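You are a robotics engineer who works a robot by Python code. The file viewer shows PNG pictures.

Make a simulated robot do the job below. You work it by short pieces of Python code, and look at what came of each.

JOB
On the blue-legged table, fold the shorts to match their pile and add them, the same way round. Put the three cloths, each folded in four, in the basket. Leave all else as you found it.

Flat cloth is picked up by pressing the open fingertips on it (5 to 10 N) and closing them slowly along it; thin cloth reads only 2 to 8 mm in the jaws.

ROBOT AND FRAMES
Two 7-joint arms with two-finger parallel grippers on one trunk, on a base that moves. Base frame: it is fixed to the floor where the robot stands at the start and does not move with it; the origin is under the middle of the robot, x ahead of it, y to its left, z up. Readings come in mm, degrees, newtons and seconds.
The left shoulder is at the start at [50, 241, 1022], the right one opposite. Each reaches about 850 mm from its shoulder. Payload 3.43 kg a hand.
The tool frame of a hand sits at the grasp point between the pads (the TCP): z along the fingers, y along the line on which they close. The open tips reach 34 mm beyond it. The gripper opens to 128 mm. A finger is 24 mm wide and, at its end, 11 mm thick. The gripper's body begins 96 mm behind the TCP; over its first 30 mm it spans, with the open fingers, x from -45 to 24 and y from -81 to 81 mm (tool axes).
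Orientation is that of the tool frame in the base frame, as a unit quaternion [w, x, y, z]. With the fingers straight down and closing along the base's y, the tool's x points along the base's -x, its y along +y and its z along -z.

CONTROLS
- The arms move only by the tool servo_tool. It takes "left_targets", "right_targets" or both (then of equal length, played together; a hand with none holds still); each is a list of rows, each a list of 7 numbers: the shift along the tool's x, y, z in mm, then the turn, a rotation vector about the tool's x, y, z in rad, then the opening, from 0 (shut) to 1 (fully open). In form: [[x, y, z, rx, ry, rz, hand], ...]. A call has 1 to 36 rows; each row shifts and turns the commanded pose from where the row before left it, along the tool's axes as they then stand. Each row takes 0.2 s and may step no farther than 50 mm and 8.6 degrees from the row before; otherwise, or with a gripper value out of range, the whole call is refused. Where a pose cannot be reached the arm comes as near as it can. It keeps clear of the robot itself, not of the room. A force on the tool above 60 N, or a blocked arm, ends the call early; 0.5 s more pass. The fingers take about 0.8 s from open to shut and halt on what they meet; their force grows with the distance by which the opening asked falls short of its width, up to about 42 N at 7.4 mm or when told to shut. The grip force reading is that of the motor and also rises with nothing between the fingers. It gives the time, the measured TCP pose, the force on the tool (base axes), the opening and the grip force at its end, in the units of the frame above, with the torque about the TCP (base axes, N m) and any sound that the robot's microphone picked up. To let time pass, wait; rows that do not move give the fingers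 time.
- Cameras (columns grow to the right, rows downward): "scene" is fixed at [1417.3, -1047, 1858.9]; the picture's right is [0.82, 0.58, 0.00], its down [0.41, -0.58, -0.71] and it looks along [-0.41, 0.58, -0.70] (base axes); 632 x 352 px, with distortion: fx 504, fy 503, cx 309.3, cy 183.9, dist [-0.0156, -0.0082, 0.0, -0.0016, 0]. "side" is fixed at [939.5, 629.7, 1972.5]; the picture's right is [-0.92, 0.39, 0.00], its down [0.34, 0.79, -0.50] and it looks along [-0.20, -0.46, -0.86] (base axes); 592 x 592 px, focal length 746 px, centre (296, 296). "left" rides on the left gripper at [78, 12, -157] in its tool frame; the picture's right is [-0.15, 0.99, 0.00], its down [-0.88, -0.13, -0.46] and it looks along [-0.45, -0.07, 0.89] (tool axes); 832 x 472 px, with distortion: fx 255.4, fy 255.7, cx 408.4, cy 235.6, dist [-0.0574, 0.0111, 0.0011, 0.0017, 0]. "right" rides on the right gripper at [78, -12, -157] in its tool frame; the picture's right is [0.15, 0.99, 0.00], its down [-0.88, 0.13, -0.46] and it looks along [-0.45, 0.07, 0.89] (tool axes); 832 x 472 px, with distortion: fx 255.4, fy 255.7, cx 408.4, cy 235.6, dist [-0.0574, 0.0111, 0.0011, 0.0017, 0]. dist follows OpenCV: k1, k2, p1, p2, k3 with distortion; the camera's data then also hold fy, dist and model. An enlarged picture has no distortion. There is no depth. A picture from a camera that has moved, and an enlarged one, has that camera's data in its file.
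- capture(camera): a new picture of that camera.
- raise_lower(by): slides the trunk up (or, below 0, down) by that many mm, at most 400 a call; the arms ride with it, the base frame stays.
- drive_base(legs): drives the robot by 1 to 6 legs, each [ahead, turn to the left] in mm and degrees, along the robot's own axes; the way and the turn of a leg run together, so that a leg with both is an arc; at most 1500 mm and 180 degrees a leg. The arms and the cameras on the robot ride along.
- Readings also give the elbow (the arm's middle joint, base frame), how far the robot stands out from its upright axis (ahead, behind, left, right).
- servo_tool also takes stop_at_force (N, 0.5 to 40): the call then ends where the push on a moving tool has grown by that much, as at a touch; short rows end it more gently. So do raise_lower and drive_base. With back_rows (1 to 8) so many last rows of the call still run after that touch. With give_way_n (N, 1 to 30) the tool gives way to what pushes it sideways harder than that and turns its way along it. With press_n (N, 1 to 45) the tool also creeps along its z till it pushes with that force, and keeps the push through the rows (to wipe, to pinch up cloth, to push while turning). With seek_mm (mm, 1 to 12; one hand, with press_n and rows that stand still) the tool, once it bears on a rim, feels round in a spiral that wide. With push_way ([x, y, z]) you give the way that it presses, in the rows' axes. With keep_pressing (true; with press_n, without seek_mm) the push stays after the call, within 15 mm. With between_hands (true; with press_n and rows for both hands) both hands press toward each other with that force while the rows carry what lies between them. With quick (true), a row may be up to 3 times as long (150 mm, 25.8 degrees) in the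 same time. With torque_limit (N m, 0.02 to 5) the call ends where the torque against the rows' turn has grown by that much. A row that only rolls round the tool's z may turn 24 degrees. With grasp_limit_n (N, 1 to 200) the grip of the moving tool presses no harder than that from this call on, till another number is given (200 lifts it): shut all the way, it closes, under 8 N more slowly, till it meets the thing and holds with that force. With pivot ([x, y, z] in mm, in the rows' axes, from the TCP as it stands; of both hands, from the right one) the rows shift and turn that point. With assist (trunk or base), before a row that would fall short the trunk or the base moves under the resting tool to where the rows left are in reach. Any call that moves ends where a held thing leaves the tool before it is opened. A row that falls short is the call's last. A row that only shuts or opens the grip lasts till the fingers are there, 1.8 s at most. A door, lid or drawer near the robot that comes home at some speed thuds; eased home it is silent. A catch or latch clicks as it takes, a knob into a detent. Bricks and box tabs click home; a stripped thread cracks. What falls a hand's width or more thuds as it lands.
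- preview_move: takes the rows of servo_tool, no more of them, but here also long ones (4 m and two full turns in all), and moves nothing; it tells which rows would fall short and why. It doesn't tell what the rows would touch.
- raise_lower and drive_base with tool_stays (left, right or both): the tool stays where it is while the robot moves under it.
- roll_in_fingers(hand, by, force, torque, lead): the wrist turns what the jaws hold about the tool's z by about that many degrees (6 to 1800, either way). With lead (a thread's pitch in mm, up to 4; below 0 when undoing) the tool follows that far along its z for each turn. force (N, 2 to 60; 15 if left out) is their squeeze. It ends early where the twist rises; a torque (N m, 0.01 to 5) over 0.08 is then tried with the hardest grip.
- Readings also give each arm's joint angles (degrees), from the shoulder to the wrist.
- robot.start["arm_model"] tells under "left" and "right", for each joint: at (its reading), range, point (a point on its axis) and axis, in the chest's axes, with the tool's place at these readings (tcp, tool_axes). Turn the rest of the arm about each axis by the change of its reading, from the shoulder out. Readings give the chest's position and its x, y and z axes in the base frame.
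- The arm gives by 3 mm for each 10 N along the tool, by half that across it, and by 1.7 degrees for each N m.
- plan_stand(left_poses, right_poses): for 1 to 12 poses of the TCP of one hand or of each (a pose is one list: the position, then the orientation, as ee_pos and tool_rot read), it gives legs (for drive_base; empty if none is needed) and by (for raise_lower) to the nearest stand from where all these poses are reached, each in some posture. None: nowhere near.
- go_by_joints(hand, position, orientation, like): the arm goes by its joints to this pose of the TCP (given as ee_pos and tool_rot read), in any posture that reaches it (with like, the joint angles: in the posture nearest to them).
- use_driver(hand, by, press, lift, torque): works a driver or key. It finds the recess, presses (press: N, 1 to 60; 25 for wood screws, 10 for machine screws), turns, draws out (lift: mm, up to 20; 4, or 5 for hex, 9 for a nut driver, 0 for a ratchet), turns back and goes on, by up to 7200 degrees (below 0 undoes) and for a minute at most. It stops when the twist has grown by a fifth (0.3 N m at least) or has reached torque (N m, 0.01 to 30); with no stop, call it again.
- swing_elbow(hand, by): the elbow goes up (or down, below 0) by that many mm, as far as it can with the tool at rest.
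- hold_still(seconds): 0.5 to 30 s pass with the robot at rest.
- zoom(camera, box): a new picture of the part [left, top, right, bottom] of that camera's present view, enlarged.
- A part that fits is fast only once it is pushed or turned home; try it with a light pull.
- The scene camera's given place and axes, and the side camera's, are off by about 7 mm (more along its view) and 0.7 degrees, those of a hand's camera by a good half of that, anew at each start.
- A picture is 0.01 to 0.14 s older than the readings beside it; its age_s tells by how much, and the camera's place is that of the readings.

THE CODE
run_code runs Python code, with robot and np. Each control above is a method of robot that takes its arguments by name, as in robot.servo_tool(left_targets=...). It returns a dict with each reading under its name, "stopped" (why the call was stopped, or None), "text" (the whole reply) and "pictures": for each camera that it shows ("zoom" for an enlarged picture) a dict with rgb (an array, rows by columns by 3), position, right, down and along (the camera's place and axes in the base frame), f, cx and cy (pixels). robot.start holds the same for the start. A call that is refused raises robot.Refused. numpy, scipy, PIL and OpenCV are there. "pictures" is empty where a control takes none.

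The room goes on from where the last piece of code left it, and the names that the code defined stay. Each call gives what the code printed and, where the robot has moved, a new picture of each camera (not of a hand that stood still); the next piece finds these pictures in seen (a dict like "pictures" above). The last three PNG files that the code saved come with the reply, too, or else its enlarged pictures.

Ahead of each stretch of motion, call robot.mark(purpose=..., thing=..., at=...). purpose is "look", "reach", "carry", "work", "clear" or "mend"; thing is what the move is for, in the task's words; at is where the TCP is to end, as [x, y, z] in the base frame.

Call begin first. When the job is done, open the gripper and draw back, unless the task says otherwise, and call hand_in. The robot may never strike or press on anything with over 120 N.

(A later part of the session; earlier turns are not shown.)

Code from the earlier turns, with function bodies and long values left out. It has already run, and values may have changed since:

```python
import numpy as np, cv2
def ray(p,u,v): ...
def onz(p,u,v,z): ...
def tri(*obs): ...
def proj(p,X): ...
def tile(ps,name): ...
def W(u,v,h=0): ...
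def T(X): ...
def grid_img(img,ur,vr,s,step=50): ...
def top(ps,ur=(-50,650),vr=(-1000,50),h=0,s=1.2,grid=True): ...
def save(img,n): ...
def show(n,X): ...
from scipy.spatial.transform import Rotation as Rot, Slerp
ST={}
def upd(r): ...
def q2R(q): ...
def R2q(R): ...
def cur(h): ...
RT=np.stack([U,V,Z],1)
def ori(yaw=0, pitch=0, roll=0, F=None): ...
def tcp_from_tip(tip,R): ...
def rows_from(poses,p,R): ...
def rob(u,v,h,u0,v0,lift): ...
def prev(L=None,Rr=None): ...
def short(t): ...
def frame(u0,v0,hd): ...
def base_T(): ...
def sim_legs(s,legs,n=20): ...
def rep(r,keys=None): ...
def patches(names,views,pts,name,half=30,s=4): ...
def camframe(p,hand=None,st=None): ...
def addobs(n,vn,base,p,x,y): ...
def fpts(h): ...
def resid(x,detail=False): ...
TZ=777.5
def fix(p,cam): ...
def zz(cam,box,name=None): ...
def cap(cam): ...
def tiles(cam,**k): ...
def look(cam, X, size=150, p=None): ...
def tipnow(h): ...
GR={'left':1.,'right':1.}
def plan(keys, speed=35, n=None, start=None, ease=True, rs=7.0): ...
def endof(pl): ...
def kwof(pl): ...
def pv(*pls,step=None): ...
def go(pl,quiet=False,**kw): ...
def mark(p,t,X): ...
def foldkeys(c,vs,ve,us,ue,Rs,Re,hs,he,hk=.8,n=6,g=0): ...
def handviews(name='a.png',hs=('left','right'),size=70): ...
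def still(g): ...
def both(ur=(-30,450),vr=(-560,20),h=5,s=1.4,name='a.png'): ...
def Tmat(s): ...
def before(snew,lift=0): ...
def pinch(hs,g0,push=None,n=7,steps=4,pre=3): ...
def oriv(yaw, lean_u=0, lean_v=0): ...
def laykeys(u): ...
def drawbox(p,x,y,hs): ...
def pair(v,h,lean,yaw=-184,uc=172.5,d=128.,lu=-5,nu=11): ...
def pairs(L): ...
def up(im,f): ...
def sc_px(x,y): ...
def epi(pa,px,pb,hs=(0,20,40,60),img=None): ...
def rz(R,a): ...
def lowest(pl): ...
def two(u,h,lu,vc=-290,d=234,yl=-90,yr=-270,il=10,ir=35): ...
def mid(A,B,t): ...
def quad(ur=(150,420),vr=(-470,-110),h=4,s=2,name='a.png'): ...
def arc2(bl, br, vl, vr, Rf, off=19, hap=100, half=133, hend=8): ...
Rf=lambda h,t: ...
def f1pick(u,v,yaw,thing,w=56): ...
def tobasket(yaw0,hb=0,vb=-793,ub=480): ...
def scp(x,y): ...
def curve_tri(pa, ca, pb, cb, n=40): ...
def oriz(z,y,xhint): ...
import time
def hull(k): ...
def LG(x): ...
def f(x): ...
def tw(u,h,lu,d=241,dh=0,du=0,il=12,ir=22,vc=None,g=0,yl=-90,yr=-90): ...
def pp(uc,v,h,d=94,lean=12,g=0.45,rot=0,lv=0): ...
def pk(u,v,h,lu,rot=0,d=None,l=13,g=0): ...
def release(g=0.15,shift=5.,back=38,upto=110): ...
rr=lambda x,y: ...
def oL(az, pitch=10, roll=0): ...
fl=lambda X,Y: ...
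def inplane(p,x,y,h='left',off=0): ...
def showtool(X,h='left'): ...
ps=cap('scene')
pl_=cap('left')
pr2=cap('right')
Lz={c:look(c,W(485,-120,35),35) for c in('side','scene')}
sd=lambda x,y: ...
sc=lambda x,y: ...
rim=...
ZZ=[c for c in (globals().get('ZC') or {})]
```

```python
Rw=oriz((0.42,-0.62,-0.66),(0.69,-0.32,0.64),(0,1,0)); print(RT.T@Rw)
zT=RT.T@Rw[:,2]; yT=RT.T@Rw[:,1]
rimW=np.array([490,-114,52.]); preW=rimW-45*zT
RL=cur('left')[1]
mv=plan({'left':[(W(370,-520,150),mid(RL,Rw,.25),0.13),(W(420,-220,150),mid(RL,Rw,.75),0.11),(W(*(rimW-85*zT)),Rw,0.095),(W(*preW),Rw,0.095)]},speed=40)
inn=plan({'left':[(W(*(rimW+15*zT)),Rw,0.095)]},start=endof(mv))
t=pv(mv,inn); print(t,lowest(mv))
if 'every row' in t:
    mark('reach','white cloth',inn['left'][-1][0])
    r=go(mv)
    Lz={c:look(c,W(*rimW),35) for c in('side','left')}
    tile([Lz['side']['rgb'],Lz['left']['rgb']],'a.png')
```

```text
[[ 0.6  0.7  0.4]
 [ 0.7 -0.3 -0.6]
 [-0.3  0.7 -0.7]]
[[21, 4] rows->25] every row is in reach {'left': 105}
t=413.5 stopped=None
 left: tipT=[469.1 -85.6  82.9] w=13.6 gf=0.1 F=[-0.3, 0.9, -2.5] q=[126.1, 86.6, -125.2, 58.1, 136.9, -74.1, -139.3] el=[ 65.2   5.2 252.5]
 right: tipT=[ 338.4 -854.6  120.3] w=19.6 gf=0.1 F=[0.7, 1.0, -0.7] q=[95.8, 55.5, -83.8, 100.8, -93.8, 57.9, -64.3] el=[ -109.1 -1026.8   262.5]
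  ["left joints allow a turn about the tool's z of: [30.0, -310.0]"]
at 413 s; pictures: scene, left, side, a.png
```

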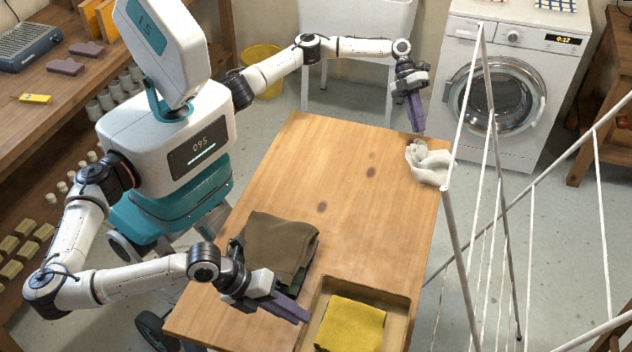

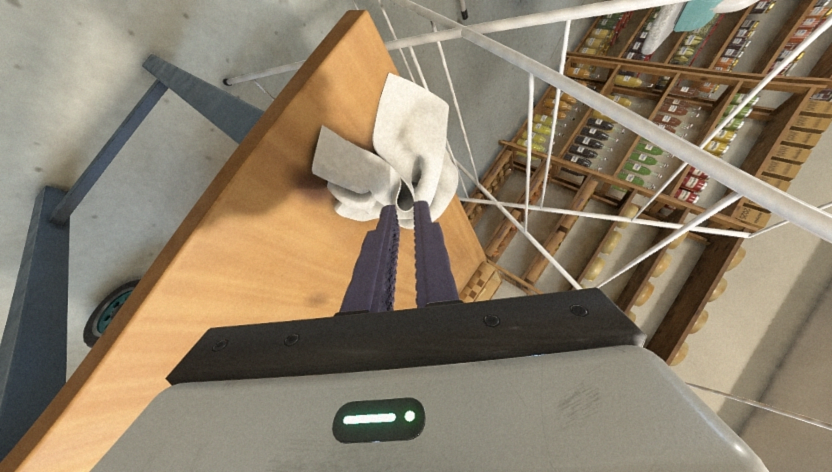

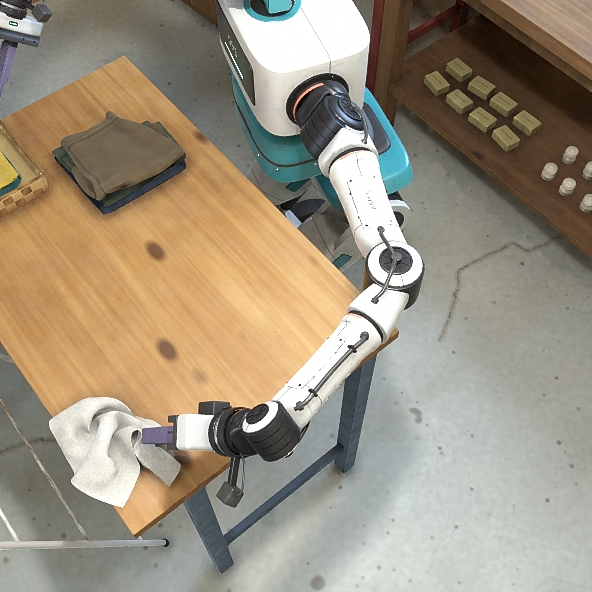

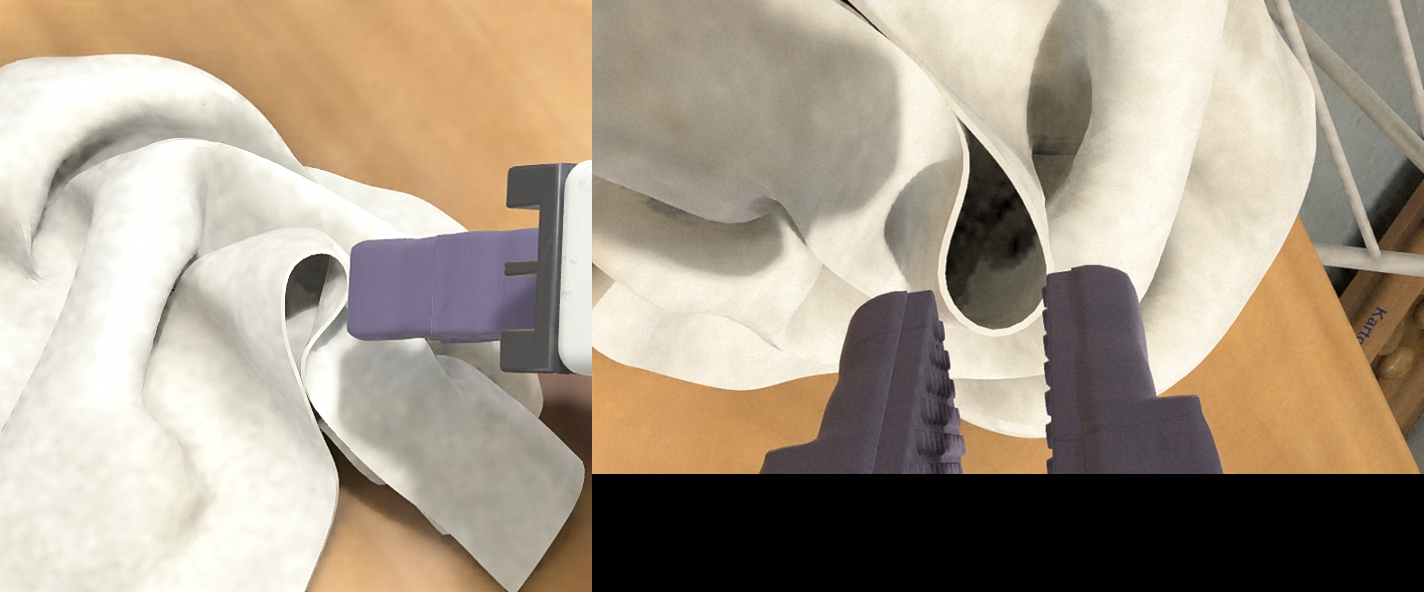

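```python
def curve_pts(pa,ca,pb,cb,n=12):
    cb=np.array(cb,float); t=np.linspace(0,len(cb)-1,n*len(cb)); pts=np.stack([np.interp(t,range(len(cb)),cb[:,i]) for i in(0,1)],1)
    Rb=[ray(pb,*b) for b in pts]; D2=np.array([r[1] for r in Rb]); o2=Rb[0][0]; out=[]
    for a in ca:
        o,d=ray(pa,*a); nn=np.cross(d,D2); e=np.abs(nn@(o2-o))/np.linalg.norm(nn,axis=1); i=e.argmin()
        out.append(tri((pa,*a),(pb,*pts[i]))[0])
    return np.array(out)
L=lambda x,y:(x-592,y)
Qleg_l=[L(1000,332),L(1030,320),L(1047,290),L(1046,245),L(1025,195),L(990,150),L(955,110),L(900,50),L(850,0)]
Pleg_l=[L(1000,332),L(965,322),L(943,285),L(947,240),L(965,190),L(965,145),L(950,105),L(900,50)]
Qs=[(318,252),(298,259),(286,280),(283,310),(289,350),(302,385),(320,420),(338,480)]
Ps=[(318,252),(338,262),(348,285),(338,312),(315,340),(302,365),(306,395),(325,430)]
p,R,g=cur('left')
for nm,a,b in(('Q',Qleg_l,Qs),('P',Pleg_l,Ps)):
    X=curve_pts(Lz['left'],a,Lz['side'],b)
    for x in X: print(nm,T(x),np.round(R.T@(x-tipnow('left')),1))
```

```text
Q [ 478.6 -121.    55.3] [-12.   -2.6  44.3]
Q [ 481.8 -119.6   59.9] [-10.3   2.3  41.7]
Q [ 487.4 -119.4   59.3] [-6.6  5.6 44.3]
Q [ 492.9 -115.8   56.6] [ 0.2  6.4 46.1]
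Q [ 497.2 -110.    51.6] [ 8.6  4.2 47.7]
Q [ 499.9 -106.5   43.5] [15.3 -0.5 52. ]
Q [ 501.7 -101.5   37.1] [21.9 -5.1 53.9]
Q [503.4 -91.4  29.5] [ 32.6 -12.   53.4]
Q [505.7 -86.8  19.1] [ 40.5 -18.9  58.5]
P [ 476.9 -113.1   60.8] [-8.8 -2.2 34.9]
P [ 476.2 -117.1   51.3] [-9.4 -8.1 43.5]
P [ 478.1 -110.7   48.3] [ -2.6 -10.6  42.3]
P [ 484.1 -107.1   46.5] [ 4.2 -8.9 43.7]
P [ 492.  -105.3   45. ] [10.8 -5.1 47. ]
P [ 498.1 -103.7   41. ] [16.9 -4.2 51.2]
P [501.5 -99.5  37.3] [23.1 -5.6 52.4]
P [503.4 -91.4  29.5] [ 32.6 -12.   53.4]
at 413 s; pictures: none, as the robot has not moved
```

```python
t0=tipnow('left'); p,R,g=cur('left')
g0=GR['left']
inn=plan({'left':[(t0+R@[4.5,9.2,30],R,g0),(t0+R@[3.5,9.2,44],R,g0),(t0+R@[1,9,57],R,g0)]},speed=8)
r=go(inn)
X=tipnow('left')
Lz={c:look(c,X,35) for c in('side','left','scene')}
tile([Lz['side']['rgb'],Lz['left']['rgb']],'a.png'); save(up(Lz['scene']['rgb'],1.5),'b.png')
```

```text
t=415.9 stopped=None
 left: tipT=[ 500.6 -122.6   50.7] w=13.6 gf=0.1 F=[-0.3, 2.7, -1.5] q=[110.6, 81.1, -118.7, 57.6, 143.7, -65.8, -141.4] el=[ 92.2  -9.1 255.5]
 right: tipT=[ 338.4 -854.6  120.2] w=19.6 gf=0.1 F=[0.3, 0.4, -0.4] q=[95.8, 55.5, -83.8, 100.8, -93.8, 57.9, -64.3] el=[ -109.1 -1026.8   262.5]
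  ["left joints allow a turn about the tool's z of: [30.0, -310.0]"]
at 416 s; pictures: scene, left, side, a.png, b.png
```

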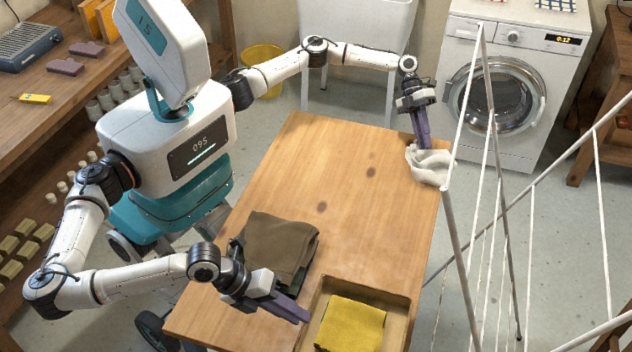

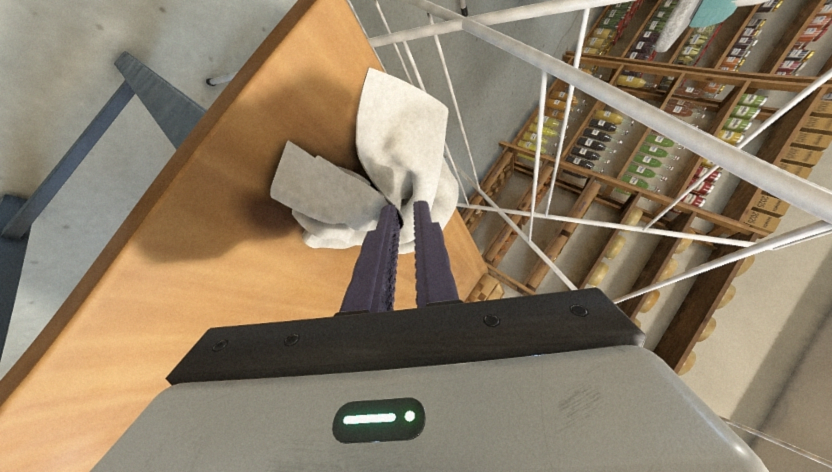

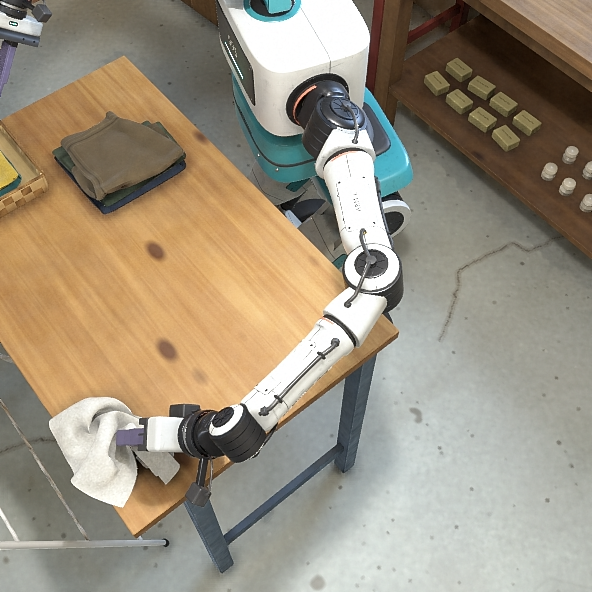

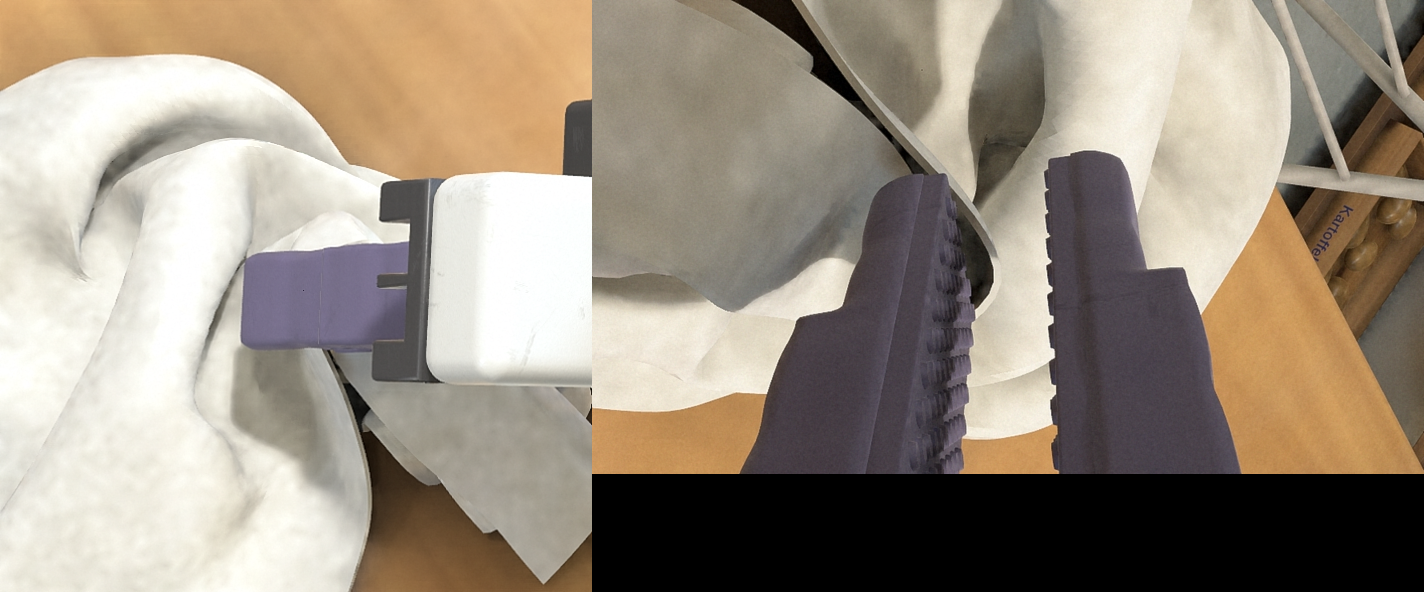

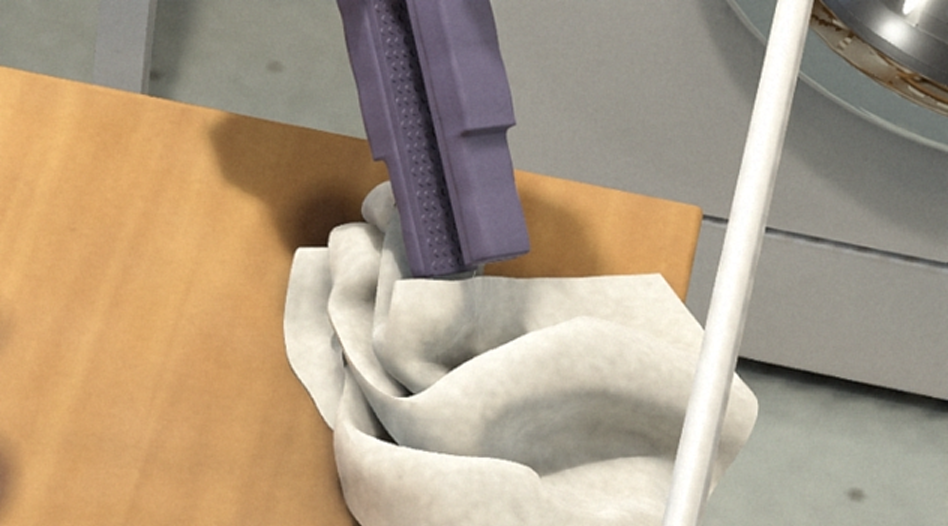

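```python
t0=tipnow('left'); p,R,g=cur('left')
R2=R@Rot.from_euler('z',-20,degrees=True).as_matrix()
inn=plan({'left':[(t0+R@[0.5,-5,0],R2,g0),(t0+R@[-2,-5.5,7],R2,g0)]},speed=5,rs=5)
r=go(inn)
X=tipnow('left')
Lz={c:look(c,X,35) for c in('side','left','scene')}
tile([Lz['side']['rgb'],Lz['left']['rgb']],'a.png'); save(up(Lz['scene']['rgb'],1.5),'b.png')
```

```text
t=417.7 stopped=None
 left: tipT=[ 498.8 -126.5   43.3] w=13.6 gf=0.0 F=[0.3, 0.7, -0.7] q=[110.1, 81.9, -118.9, 59.7, 143.5, -63.9, -121.4] el=[ 88.7  -7.  252.5]
 right: tipT=[ 338.5 -854.8  120.2] w=19.6 gf=0.1 F=[0.4, 0.6, -0.4] q=[95.8, 55.5, -83.8, 100.8, -93.8, 57.9, -64.3] el=[ -109.1 -1026.8   262.5]
  ["left joints allow a turn about the tool's z of: [50.0, -290.0]"]
at 418 s; pictures: scene, left, side, a.png, b.png
```

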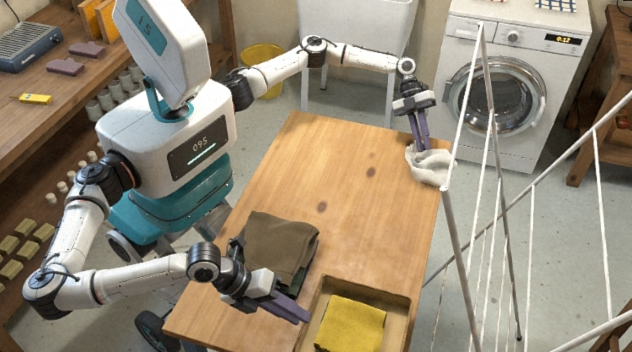

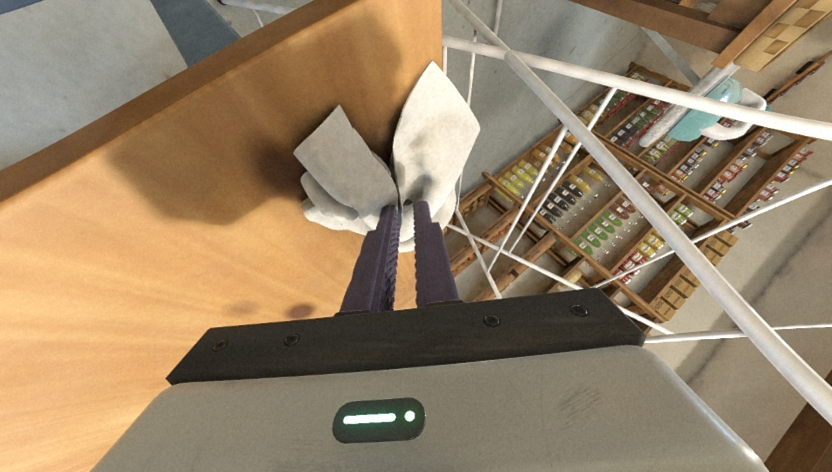

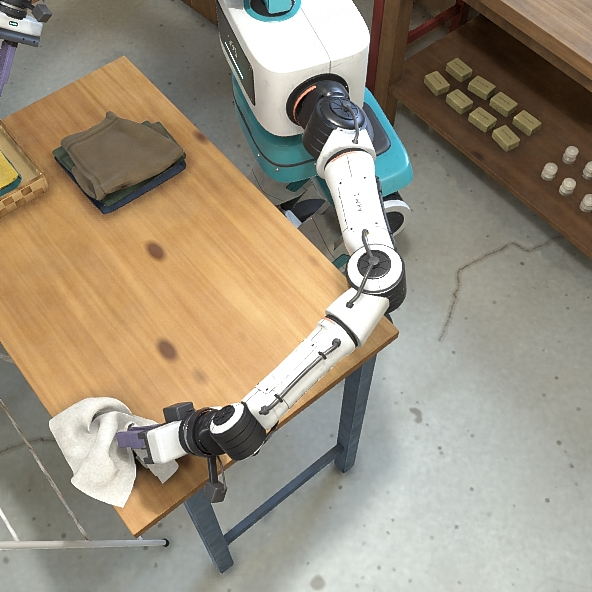

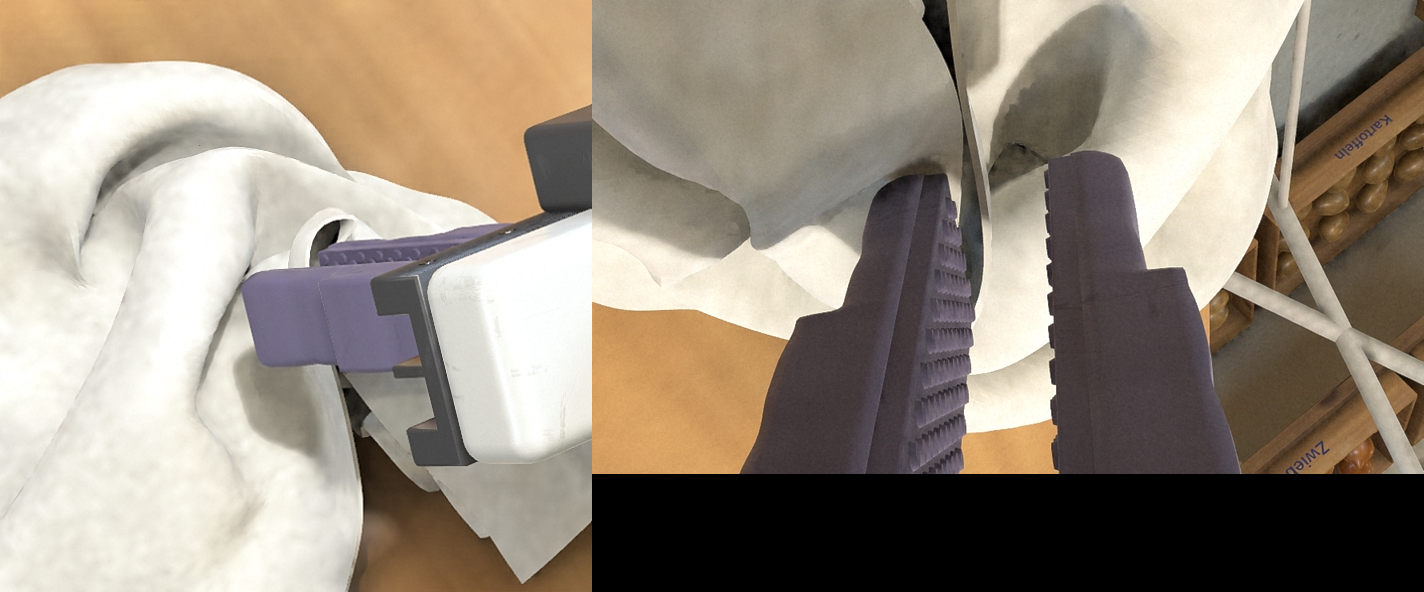

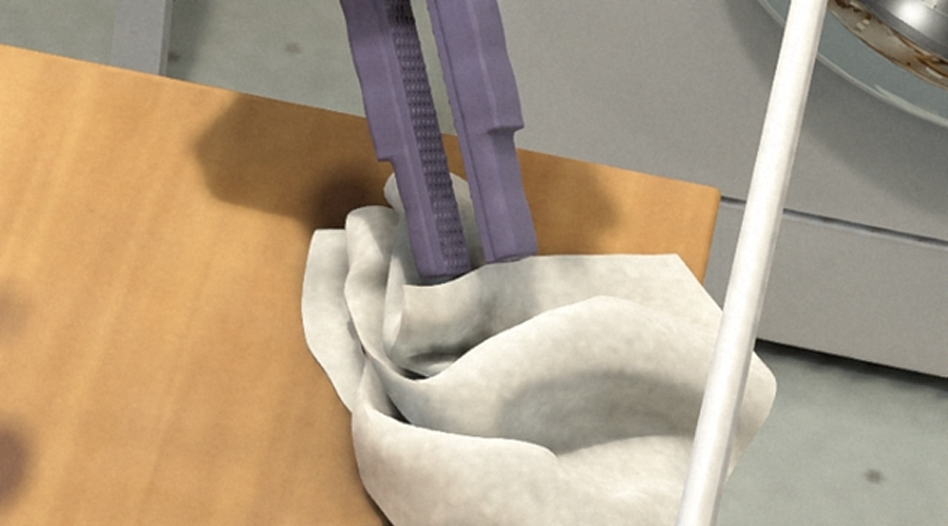

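```python
t0=tipnow('left'); p,R,g=cur('left')
X=curve_pts(Lz['left'],[L(960,70),L(978,150),L(987,215),L(978,290)],Lz['side'],[(340,210),(305,222),(290,255),(305,310),(335,365),(350,430),(360,510)])
for x in X: print(T(x),np.round(R.T@(x-t0),1))
inn=plan({'left':[(t0+R@[1,-1,13],R,g0)]},speed=5,rs=5)
r=go(inn)
X=tipnow('left')
Lz={c:look(c,X,35) for c in('side','left','scene')}
tile([Lz['side']['rgb'],Lz['left']['rgb']],'a.png'); save(up(Lz['scene']['rgb'],1.5),'b.png')
```

```text
[ 504.3 -103.    30.2] [27.1 -2.8 -3.4]
[ 500.8 -111.9   36.7] [15.6 -2.1 -3.7]
[ 498.8 -127.1   37.5] [ 2.5 -3.1  4.2]
[ 492.8 -142.1   39.1] [-12.2  -7.1   9.8]
t=419.3 stopped=None
 left: tipT=[ 503.8 -134.7   33.4] w=13.6 gf=0.2 F=[-0.4, 1.3, -1.0] q=[107.8, 80.7, -118.9, 59.7, 145.3, -62.0, -122.4] el=[ 94.1  -9.6 252.5]
 right: tipT=[ 338.4 -854.7  120.2] w=19.6 gf=0.1 F=[0.3, 0.6, -0.5] q=[95.8, 55.5, -83.8, 100.8, -93.8, 57.9, -64.3] el=[ -109.1 -1026.8   262.5]
  ["left joints allow a turn about the tool's z of: [50.0, -300.0]"]
at 419 s; pictures: scene, left, side, a.png, b.png
```

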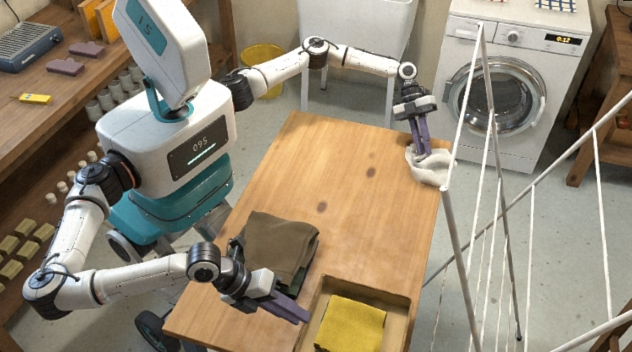

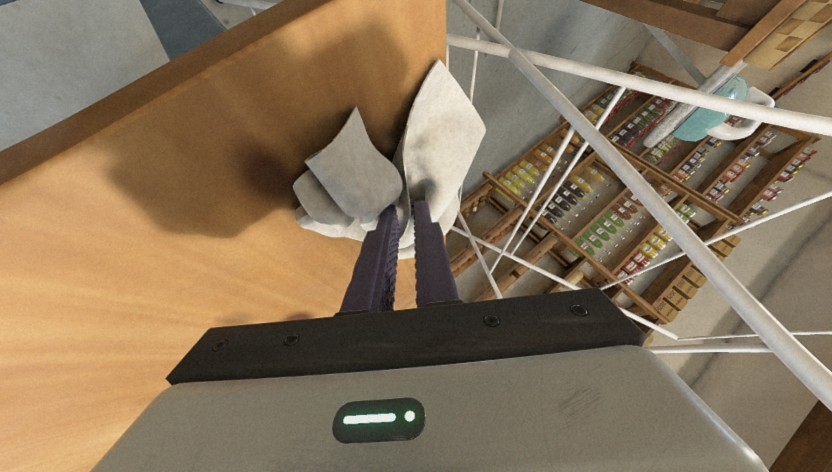

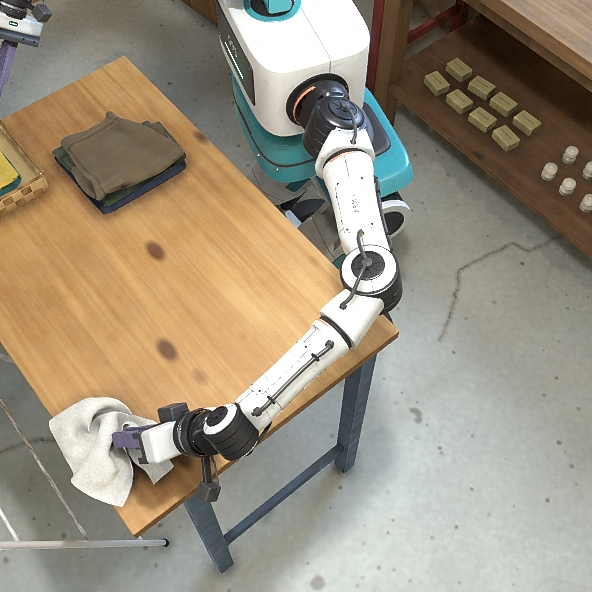

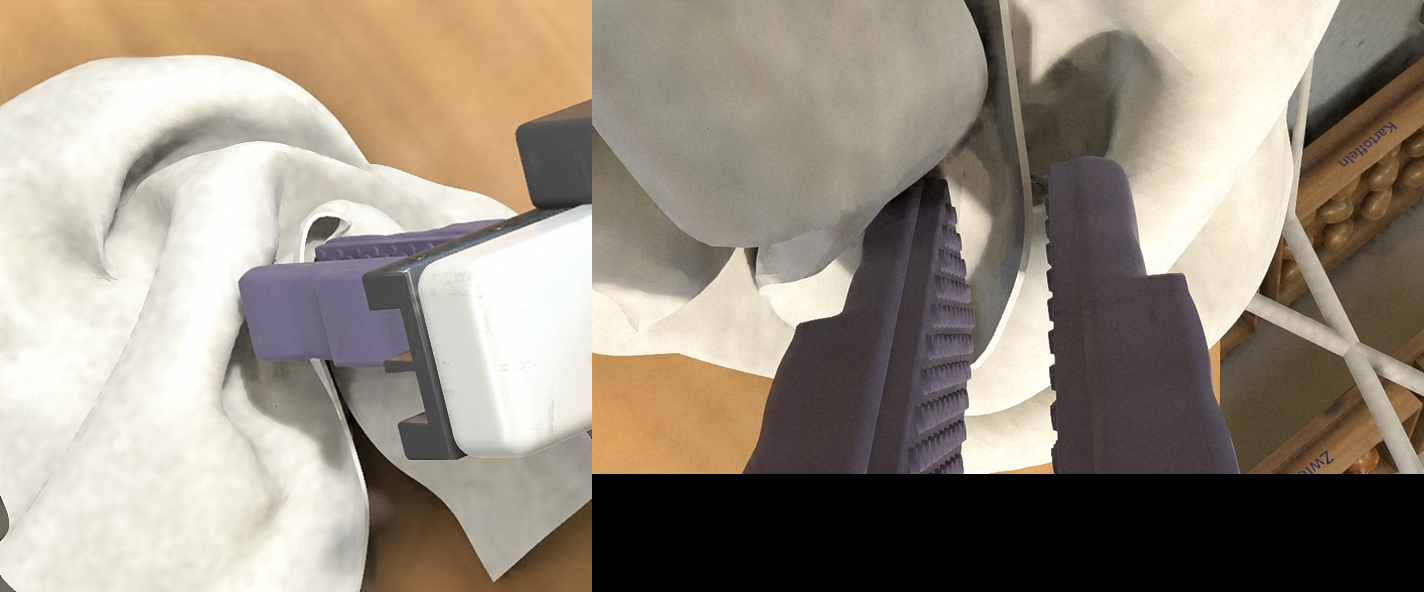

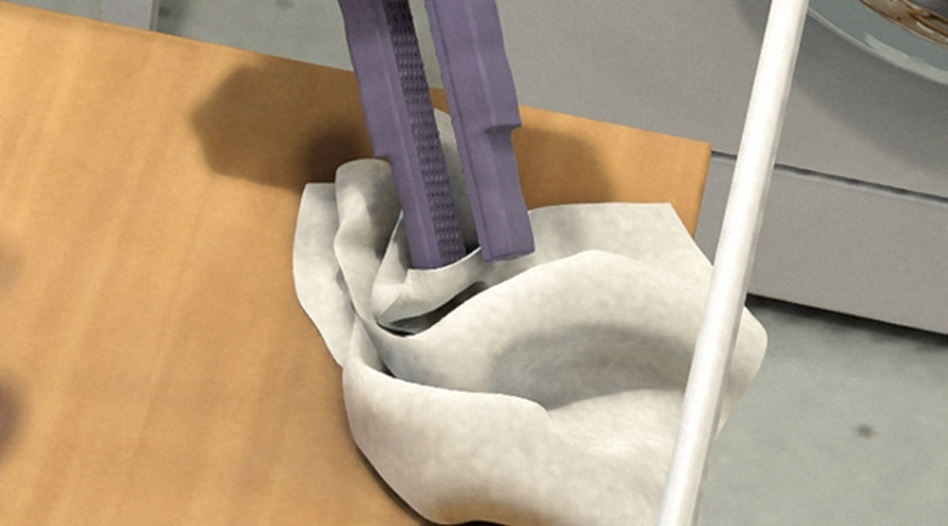

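```python
mark('work','white cloth',cur('left')[0])
r=rep(robot.servo_tool(left_targets=[[0,0,2,0,0,0,0],still(0),still(0),still(0)])); GR['left']=0
RL=cur('left')[1]
RhL=oriv(-90,0,-40)
b=before(np.array([-188,-492.5,0.]))
tp,Rb,_=b(W(290,-320,375),RhL,0); print(T(tp))
lf=plan({'left':[(W(492,-130,110),RL,0),(W(450,-200,280),mid(RL,Rb,.4),0),(W(375,-360,365),mid(RL,Rb,.85),0),(tp,Rb,0)]},speed=28)
t=pv(lf); print(t)
if 'every row' in t and ST['left_width']>0.8:
    mark('work','white cloth',tcp_from_tip(W(290,-320,375),RhL))
    r=go(lf)
    if ST['left_width']>0.8 and not r['stopped']:
        r=rep(robot.drive_base(legs=[[0,17.8]])); print(base_T())
```

```text
t=420.2 stopped=None
 left: tipT=[ 504.2 -135.7   32.4] w=1.8 gf=42.1 F=[0.0, 0.7, -0.9] q=[107.7, 80.7, -118.9, 59.8, 145.4, -61.8, -122.4] el=[ 94.1  -9.6 252.5]
 right: tipT=[ 338.4 -854.7  120.2] w=19.6 gf=0.0 F=[0.3, 0.6, -0.5] q=[95.8, 55.5, -83.8, 100.8, -93.8, 57.9, -64.3] el=[ -109.1 -1026.8   262.5]
[ 319.4 -475.5  375. ]
[[24] rows->24] every row is in reach
t=425.5 stopped=None
 left: tipT=[ 320.  -474.9  375.4] w=1.8 gf=42.0 F=[-0.7, 0.4, -1.1] q=[134.3, 38.7, -101.8, 57.3, 149.1, -101.8, -53.8] el=[ 167.1 -164.7  415.5]
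 right: tipT=[ 338.4 -854.6  120.3] w=19.6 gf=0.0 F=[-0.1, 2.1, 0.6] q=[95.8, 55.5, -83.8, 100.8, -93.8, 57.9, -64.3] el=[ -109.1 -1026.8   262.5]
  ["left joints allow a turn about the tool's z of: [130.0, -230.0]"]
t=427.1 stopped=None
 left: tipT=[ 290.6 -321.2  374.9] w=1.8 gf=42.0 F=[-1.3, 0.4, -0.9] q=[134.3, 38.4, -101.7, 57.0, 148.9, -102.2, -53.8] el=[ 52.  -74.3 416.5]
 right: tipT=[ 424.5 -677.2  120.5] w=19.6 gf=0.0 F=[0.4, 1.9, 0.1] q=[95.7, 55.4, -83.7, 100.7, -93.8, 57.9, -64.3] el=[  50.6 -977.1  262.5]
[-185.6 -489.7   -0.4]
at 427 s; pictures: scene, right, left, side
```

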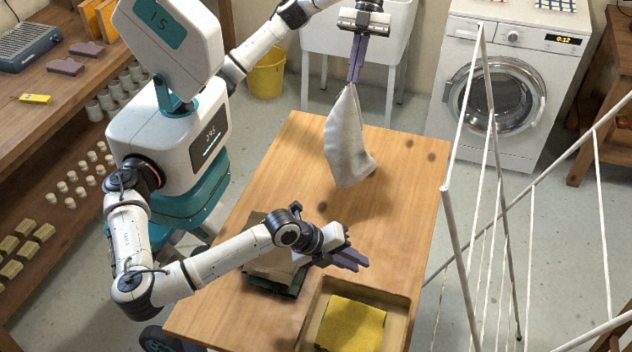

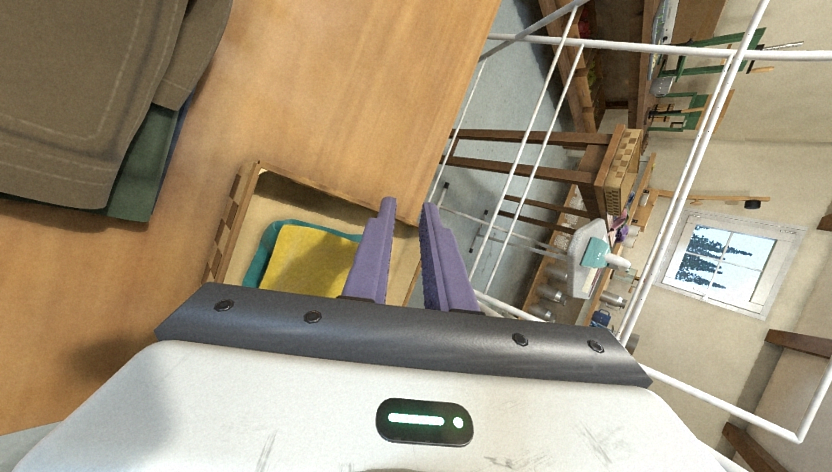

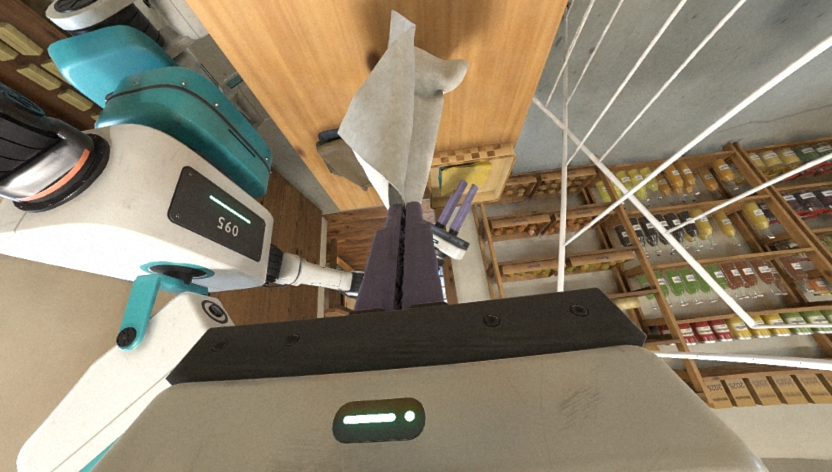

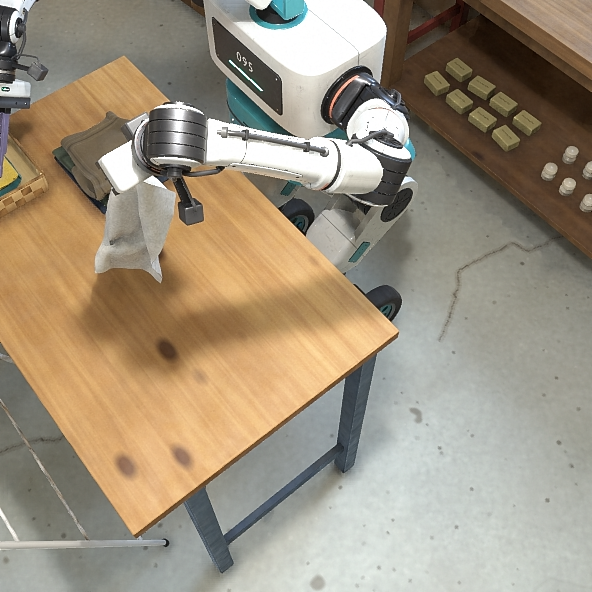

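```python
for i in range(3): 
    time.sleep(1); _=cap('left')
X=W(290,-340,220)
HV={c:look(c,X,170 if c in('side','scene') else 130) for c in('side','scene','left')}
tile([HV['side']['rgb'],up(HV['scene']['rgb'],1.7)],'a.png')
save(HV['left']['rgb'],'b.png')
```

```text
at 433 s; pictures: a.png, b.png
```

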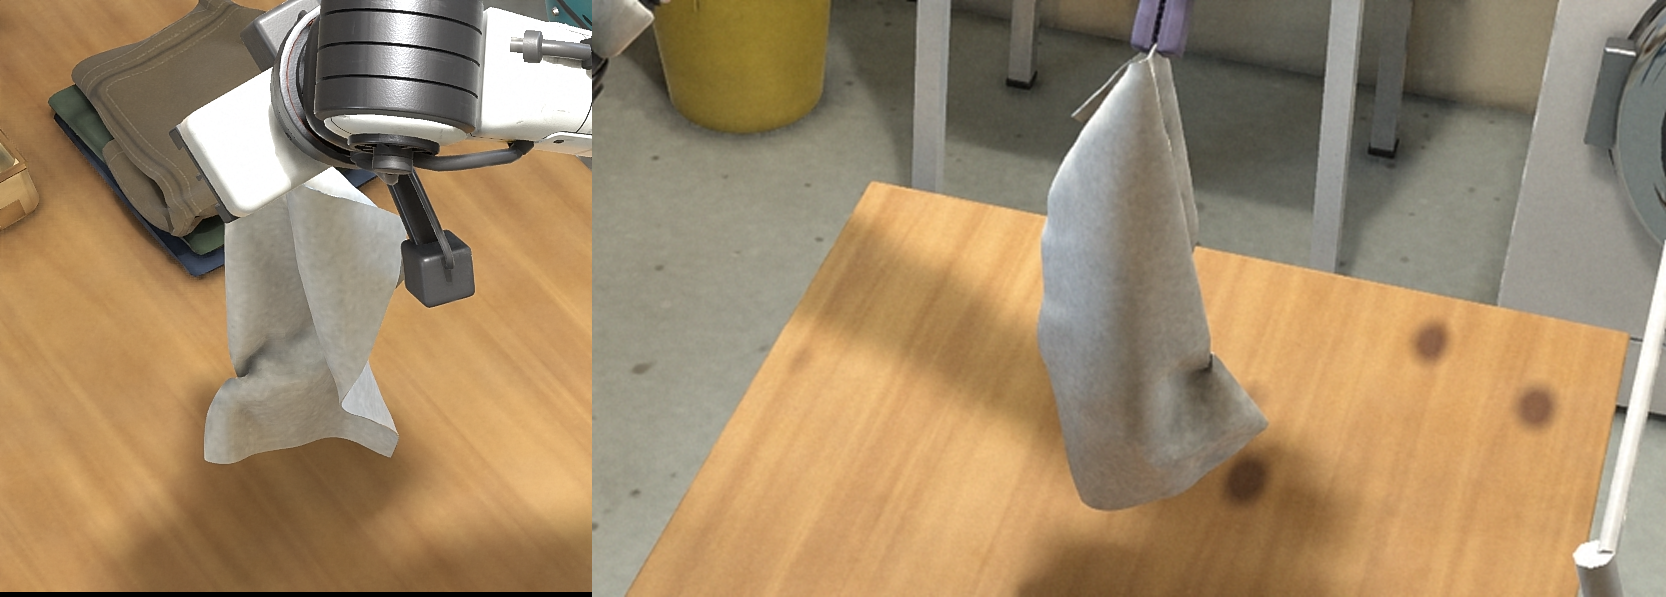

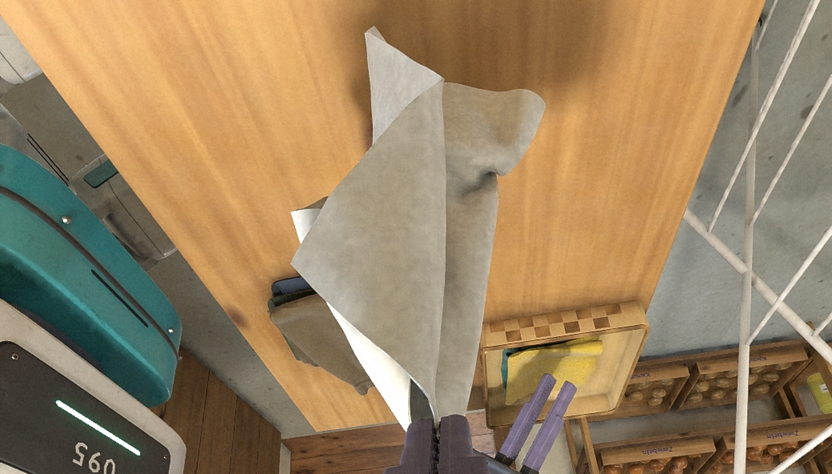

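```python
Q,e=tri((HV['left'],292,263),(HV['scene'],(1072-592)/1.7,117/1.7)); print('Q',T(Q),e,np.linalg.norm(Q-tipnow('left')))
o,d=ray(HV['left'],291,212)
for s in np.arange(250,420,20):
    Y=o+s*d; print(s,T(Y),round(np.linalg.norm(Y-tipnow('left'))),proj(HV['side'],Y).round(),(proj(HV['scene'],Y)*1.7+[592,0]).round())
Hc={'left':look('left',o+330*d,60),'side':look('side',o+330*d,70),'scene':look('scene',W(270,-320,300),70)}
tile([Hc['side']['rgb'],Hc['left']['rgb']],'a.png'); save(up(Hc['scene']['rgb'],1.7),'b.png')
```

```text
Q [ 236.  -285.5  297.4] [0.4, 0.4] 101.38121854240272
250 [ 237.9 -278.9  274.2] 121 [422. 260.] [1077.  145.]
270 [ 232.5 -290.1  258.5] 134 [422. 259.] [1062.  176.]
290 [ 227.1 -301.2  242.8] 148 [422. 259.] [1047.  208.]
310 [ 221.7 -312.3  227.1] 163 [422. 259.] [1032.  238.]
330 [ 216.3 -323.5  211.4] 180 [422. 259.] [1017.  269.]
350 [ 211.  -334.6  195.7] 197 [422. 258.] [1002.  300.]
370 [ 205.6 -345.8  180. ] 214 [422. 258.] [987. 330.]
390 [ 200.2 -356.9  164.3] 232 [422. 258.] [972. 360.]
410 [ 194.8 -368.1  148.5] 250 [422. 257.] [958. 390.]
at 434 s; pictures: a.png, b.png
```

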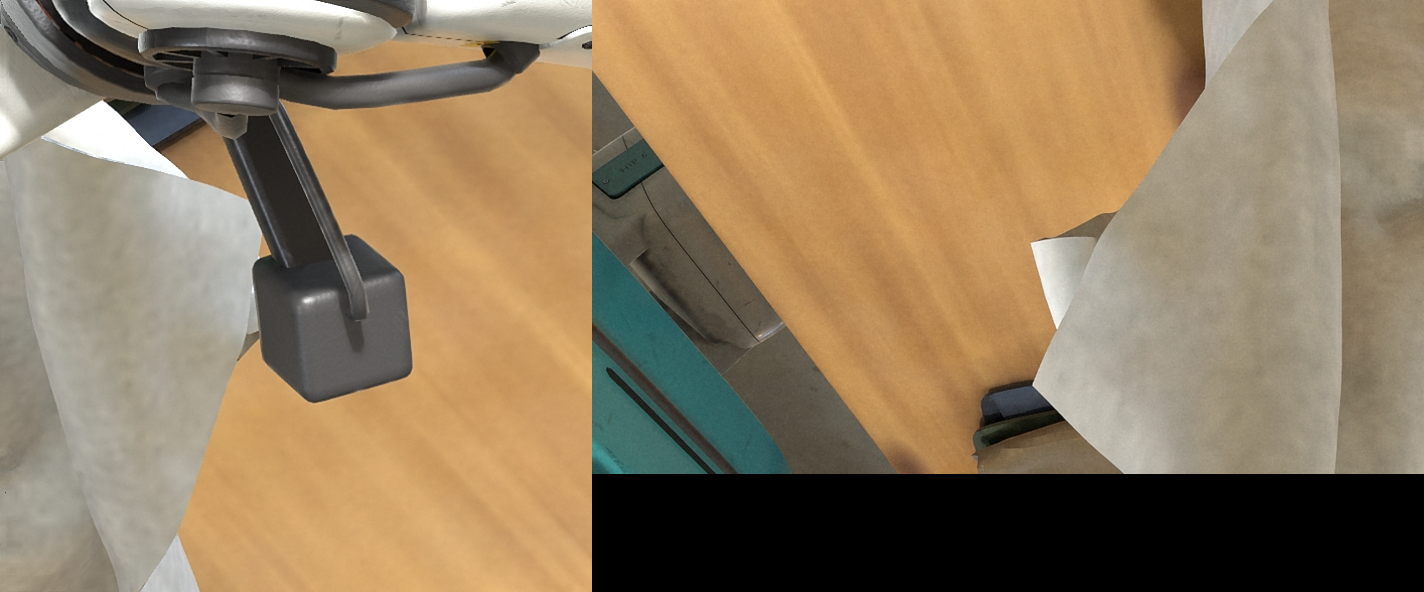

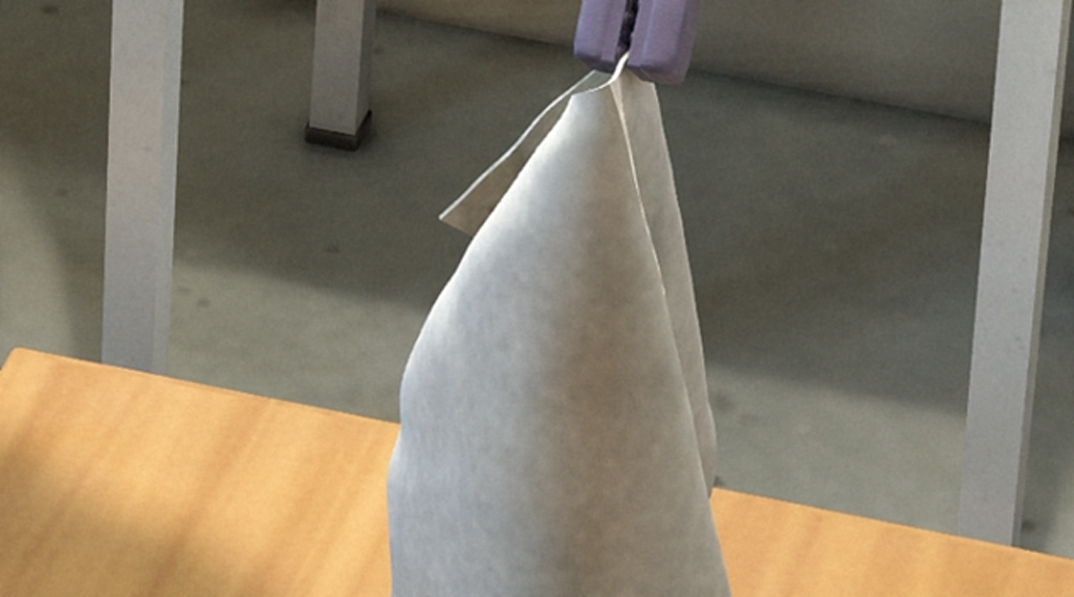

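```python
def oR(az,pitch=10,roll=0):
    # right hand coming from azimuth az, camera on top
    a=np.radians(az); p=np.radians(pitch)
    z=np.array([-np.cos(a)*np.cos(p),-np.sin(a)*np.cos(p),-np.sin(p)]); y=np.array([np.sin(a),-np.cos(a),0])
    R=oriz(z,y,(0,0,1)); return R@Rot.from_euler('z',roll,degrees=True).as_matrix()
RL,RR=cur('left')[1],cur('right')[1]
RhL2=oriv(35,10,-20)
mv=plan({'left':[(W(285,-318,375),oriv(-28,5,-30),0),(W(280,-315,375),RhL2,0)],
         'right':[(W(365,-590,190),mid(RR,oR(255,25),.55),0.16),(W(280,-490,240),oR(255,25),0.16)]},speed=28,rs=5.5)
t=pv(mv); print(t,lowest(mv))
if 'every row' in t:
    mark('reach','white cloth',mv['right'][-1][0])
    r=go(mv)
    for i in range(3): 
        time.sleep(1); _=cap('left')
```

```text
[[25] rows->25] every row is in reach {'left': 437, 'right': 157}
t=439.0 stopped=None
 left: tipT=[ 279.9 -314.6  374.8] w=1.8 gf=42.0 F=[-1.1, -0.1, -1.7] q=[149.2, 33.3, -114.6, 66.4, 141.5, -99.3, 73.8] el=[ 11.3 -95.6 467.5]
 right: tipT=[ 280.3 -489.3  239.4] w=19.6 gf=0.0 F=[1.2, -1.6, -1.7] q=[94.4, 52.2, -73.6, 112.3, -62.2, 44.4, -18.6] el=[  63.9 -967.5  262.5]
  ["left joints allow a turn about the tool's z of: [250.0, -110.0]", "right joints allow a turn about the tool's z of: [260.0, -160.0]"]
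at 440 s; pictures: scene, right, left, side
```

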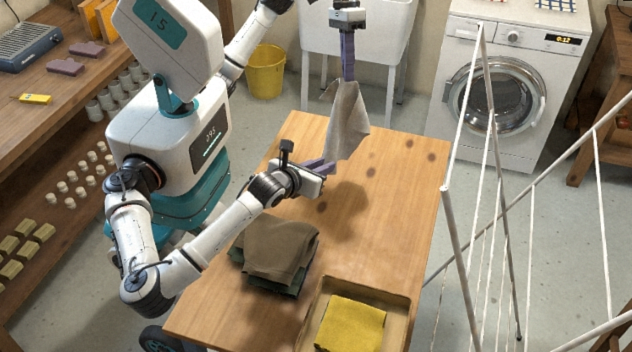

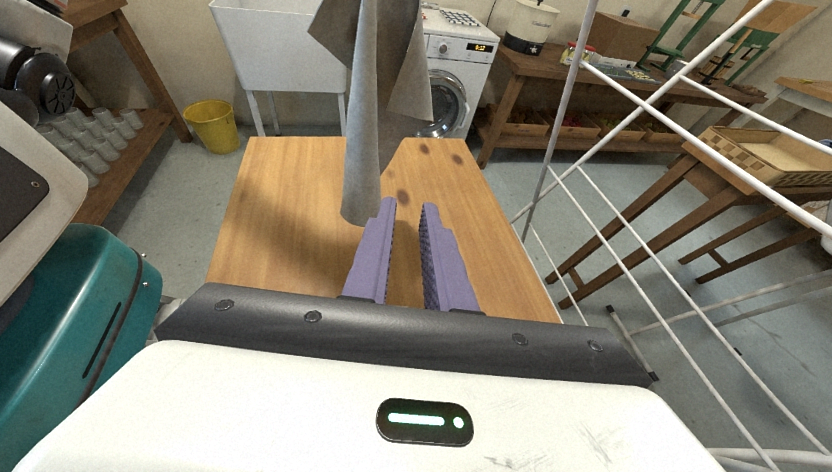

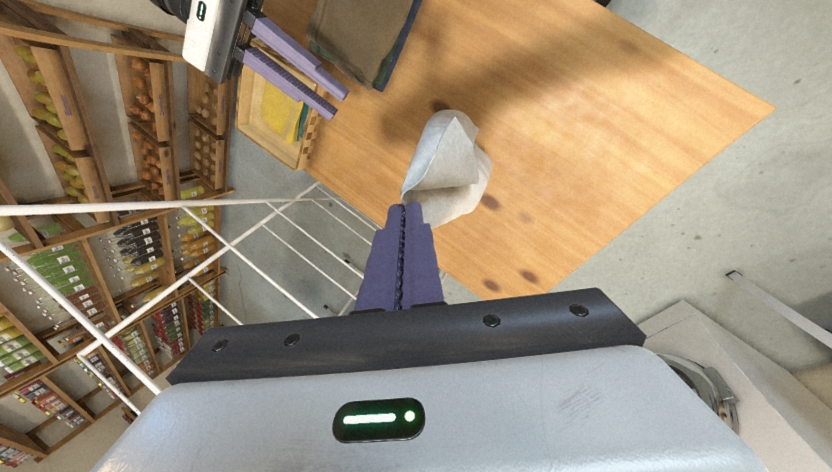

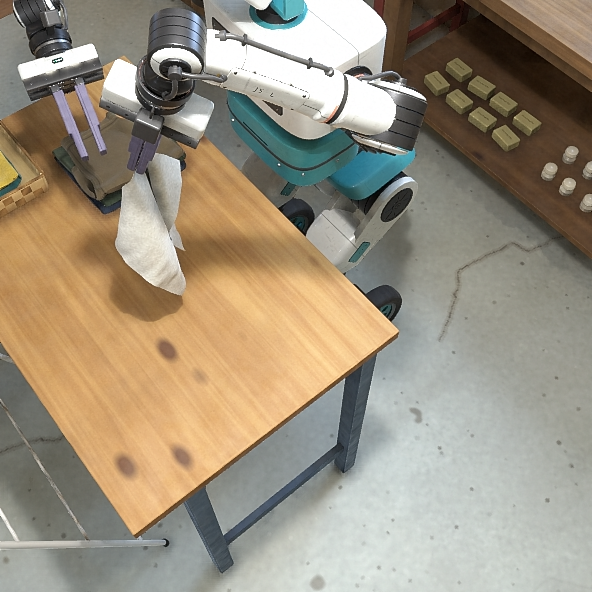

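```python
X=W(280,-330,240)
HV={c:look(c,X,150 if c in('side','scene') else 140) for c in('side','scene','left','right')}
tile([HV['side']['rgb'],up(HV['scene']['rgb'],1.7)],'a.png')
tile([HV['left']['rgb'],HV['right']['rgb']],'b.png')
```

```text
at 440 s; pictures: a.png, b.png
```

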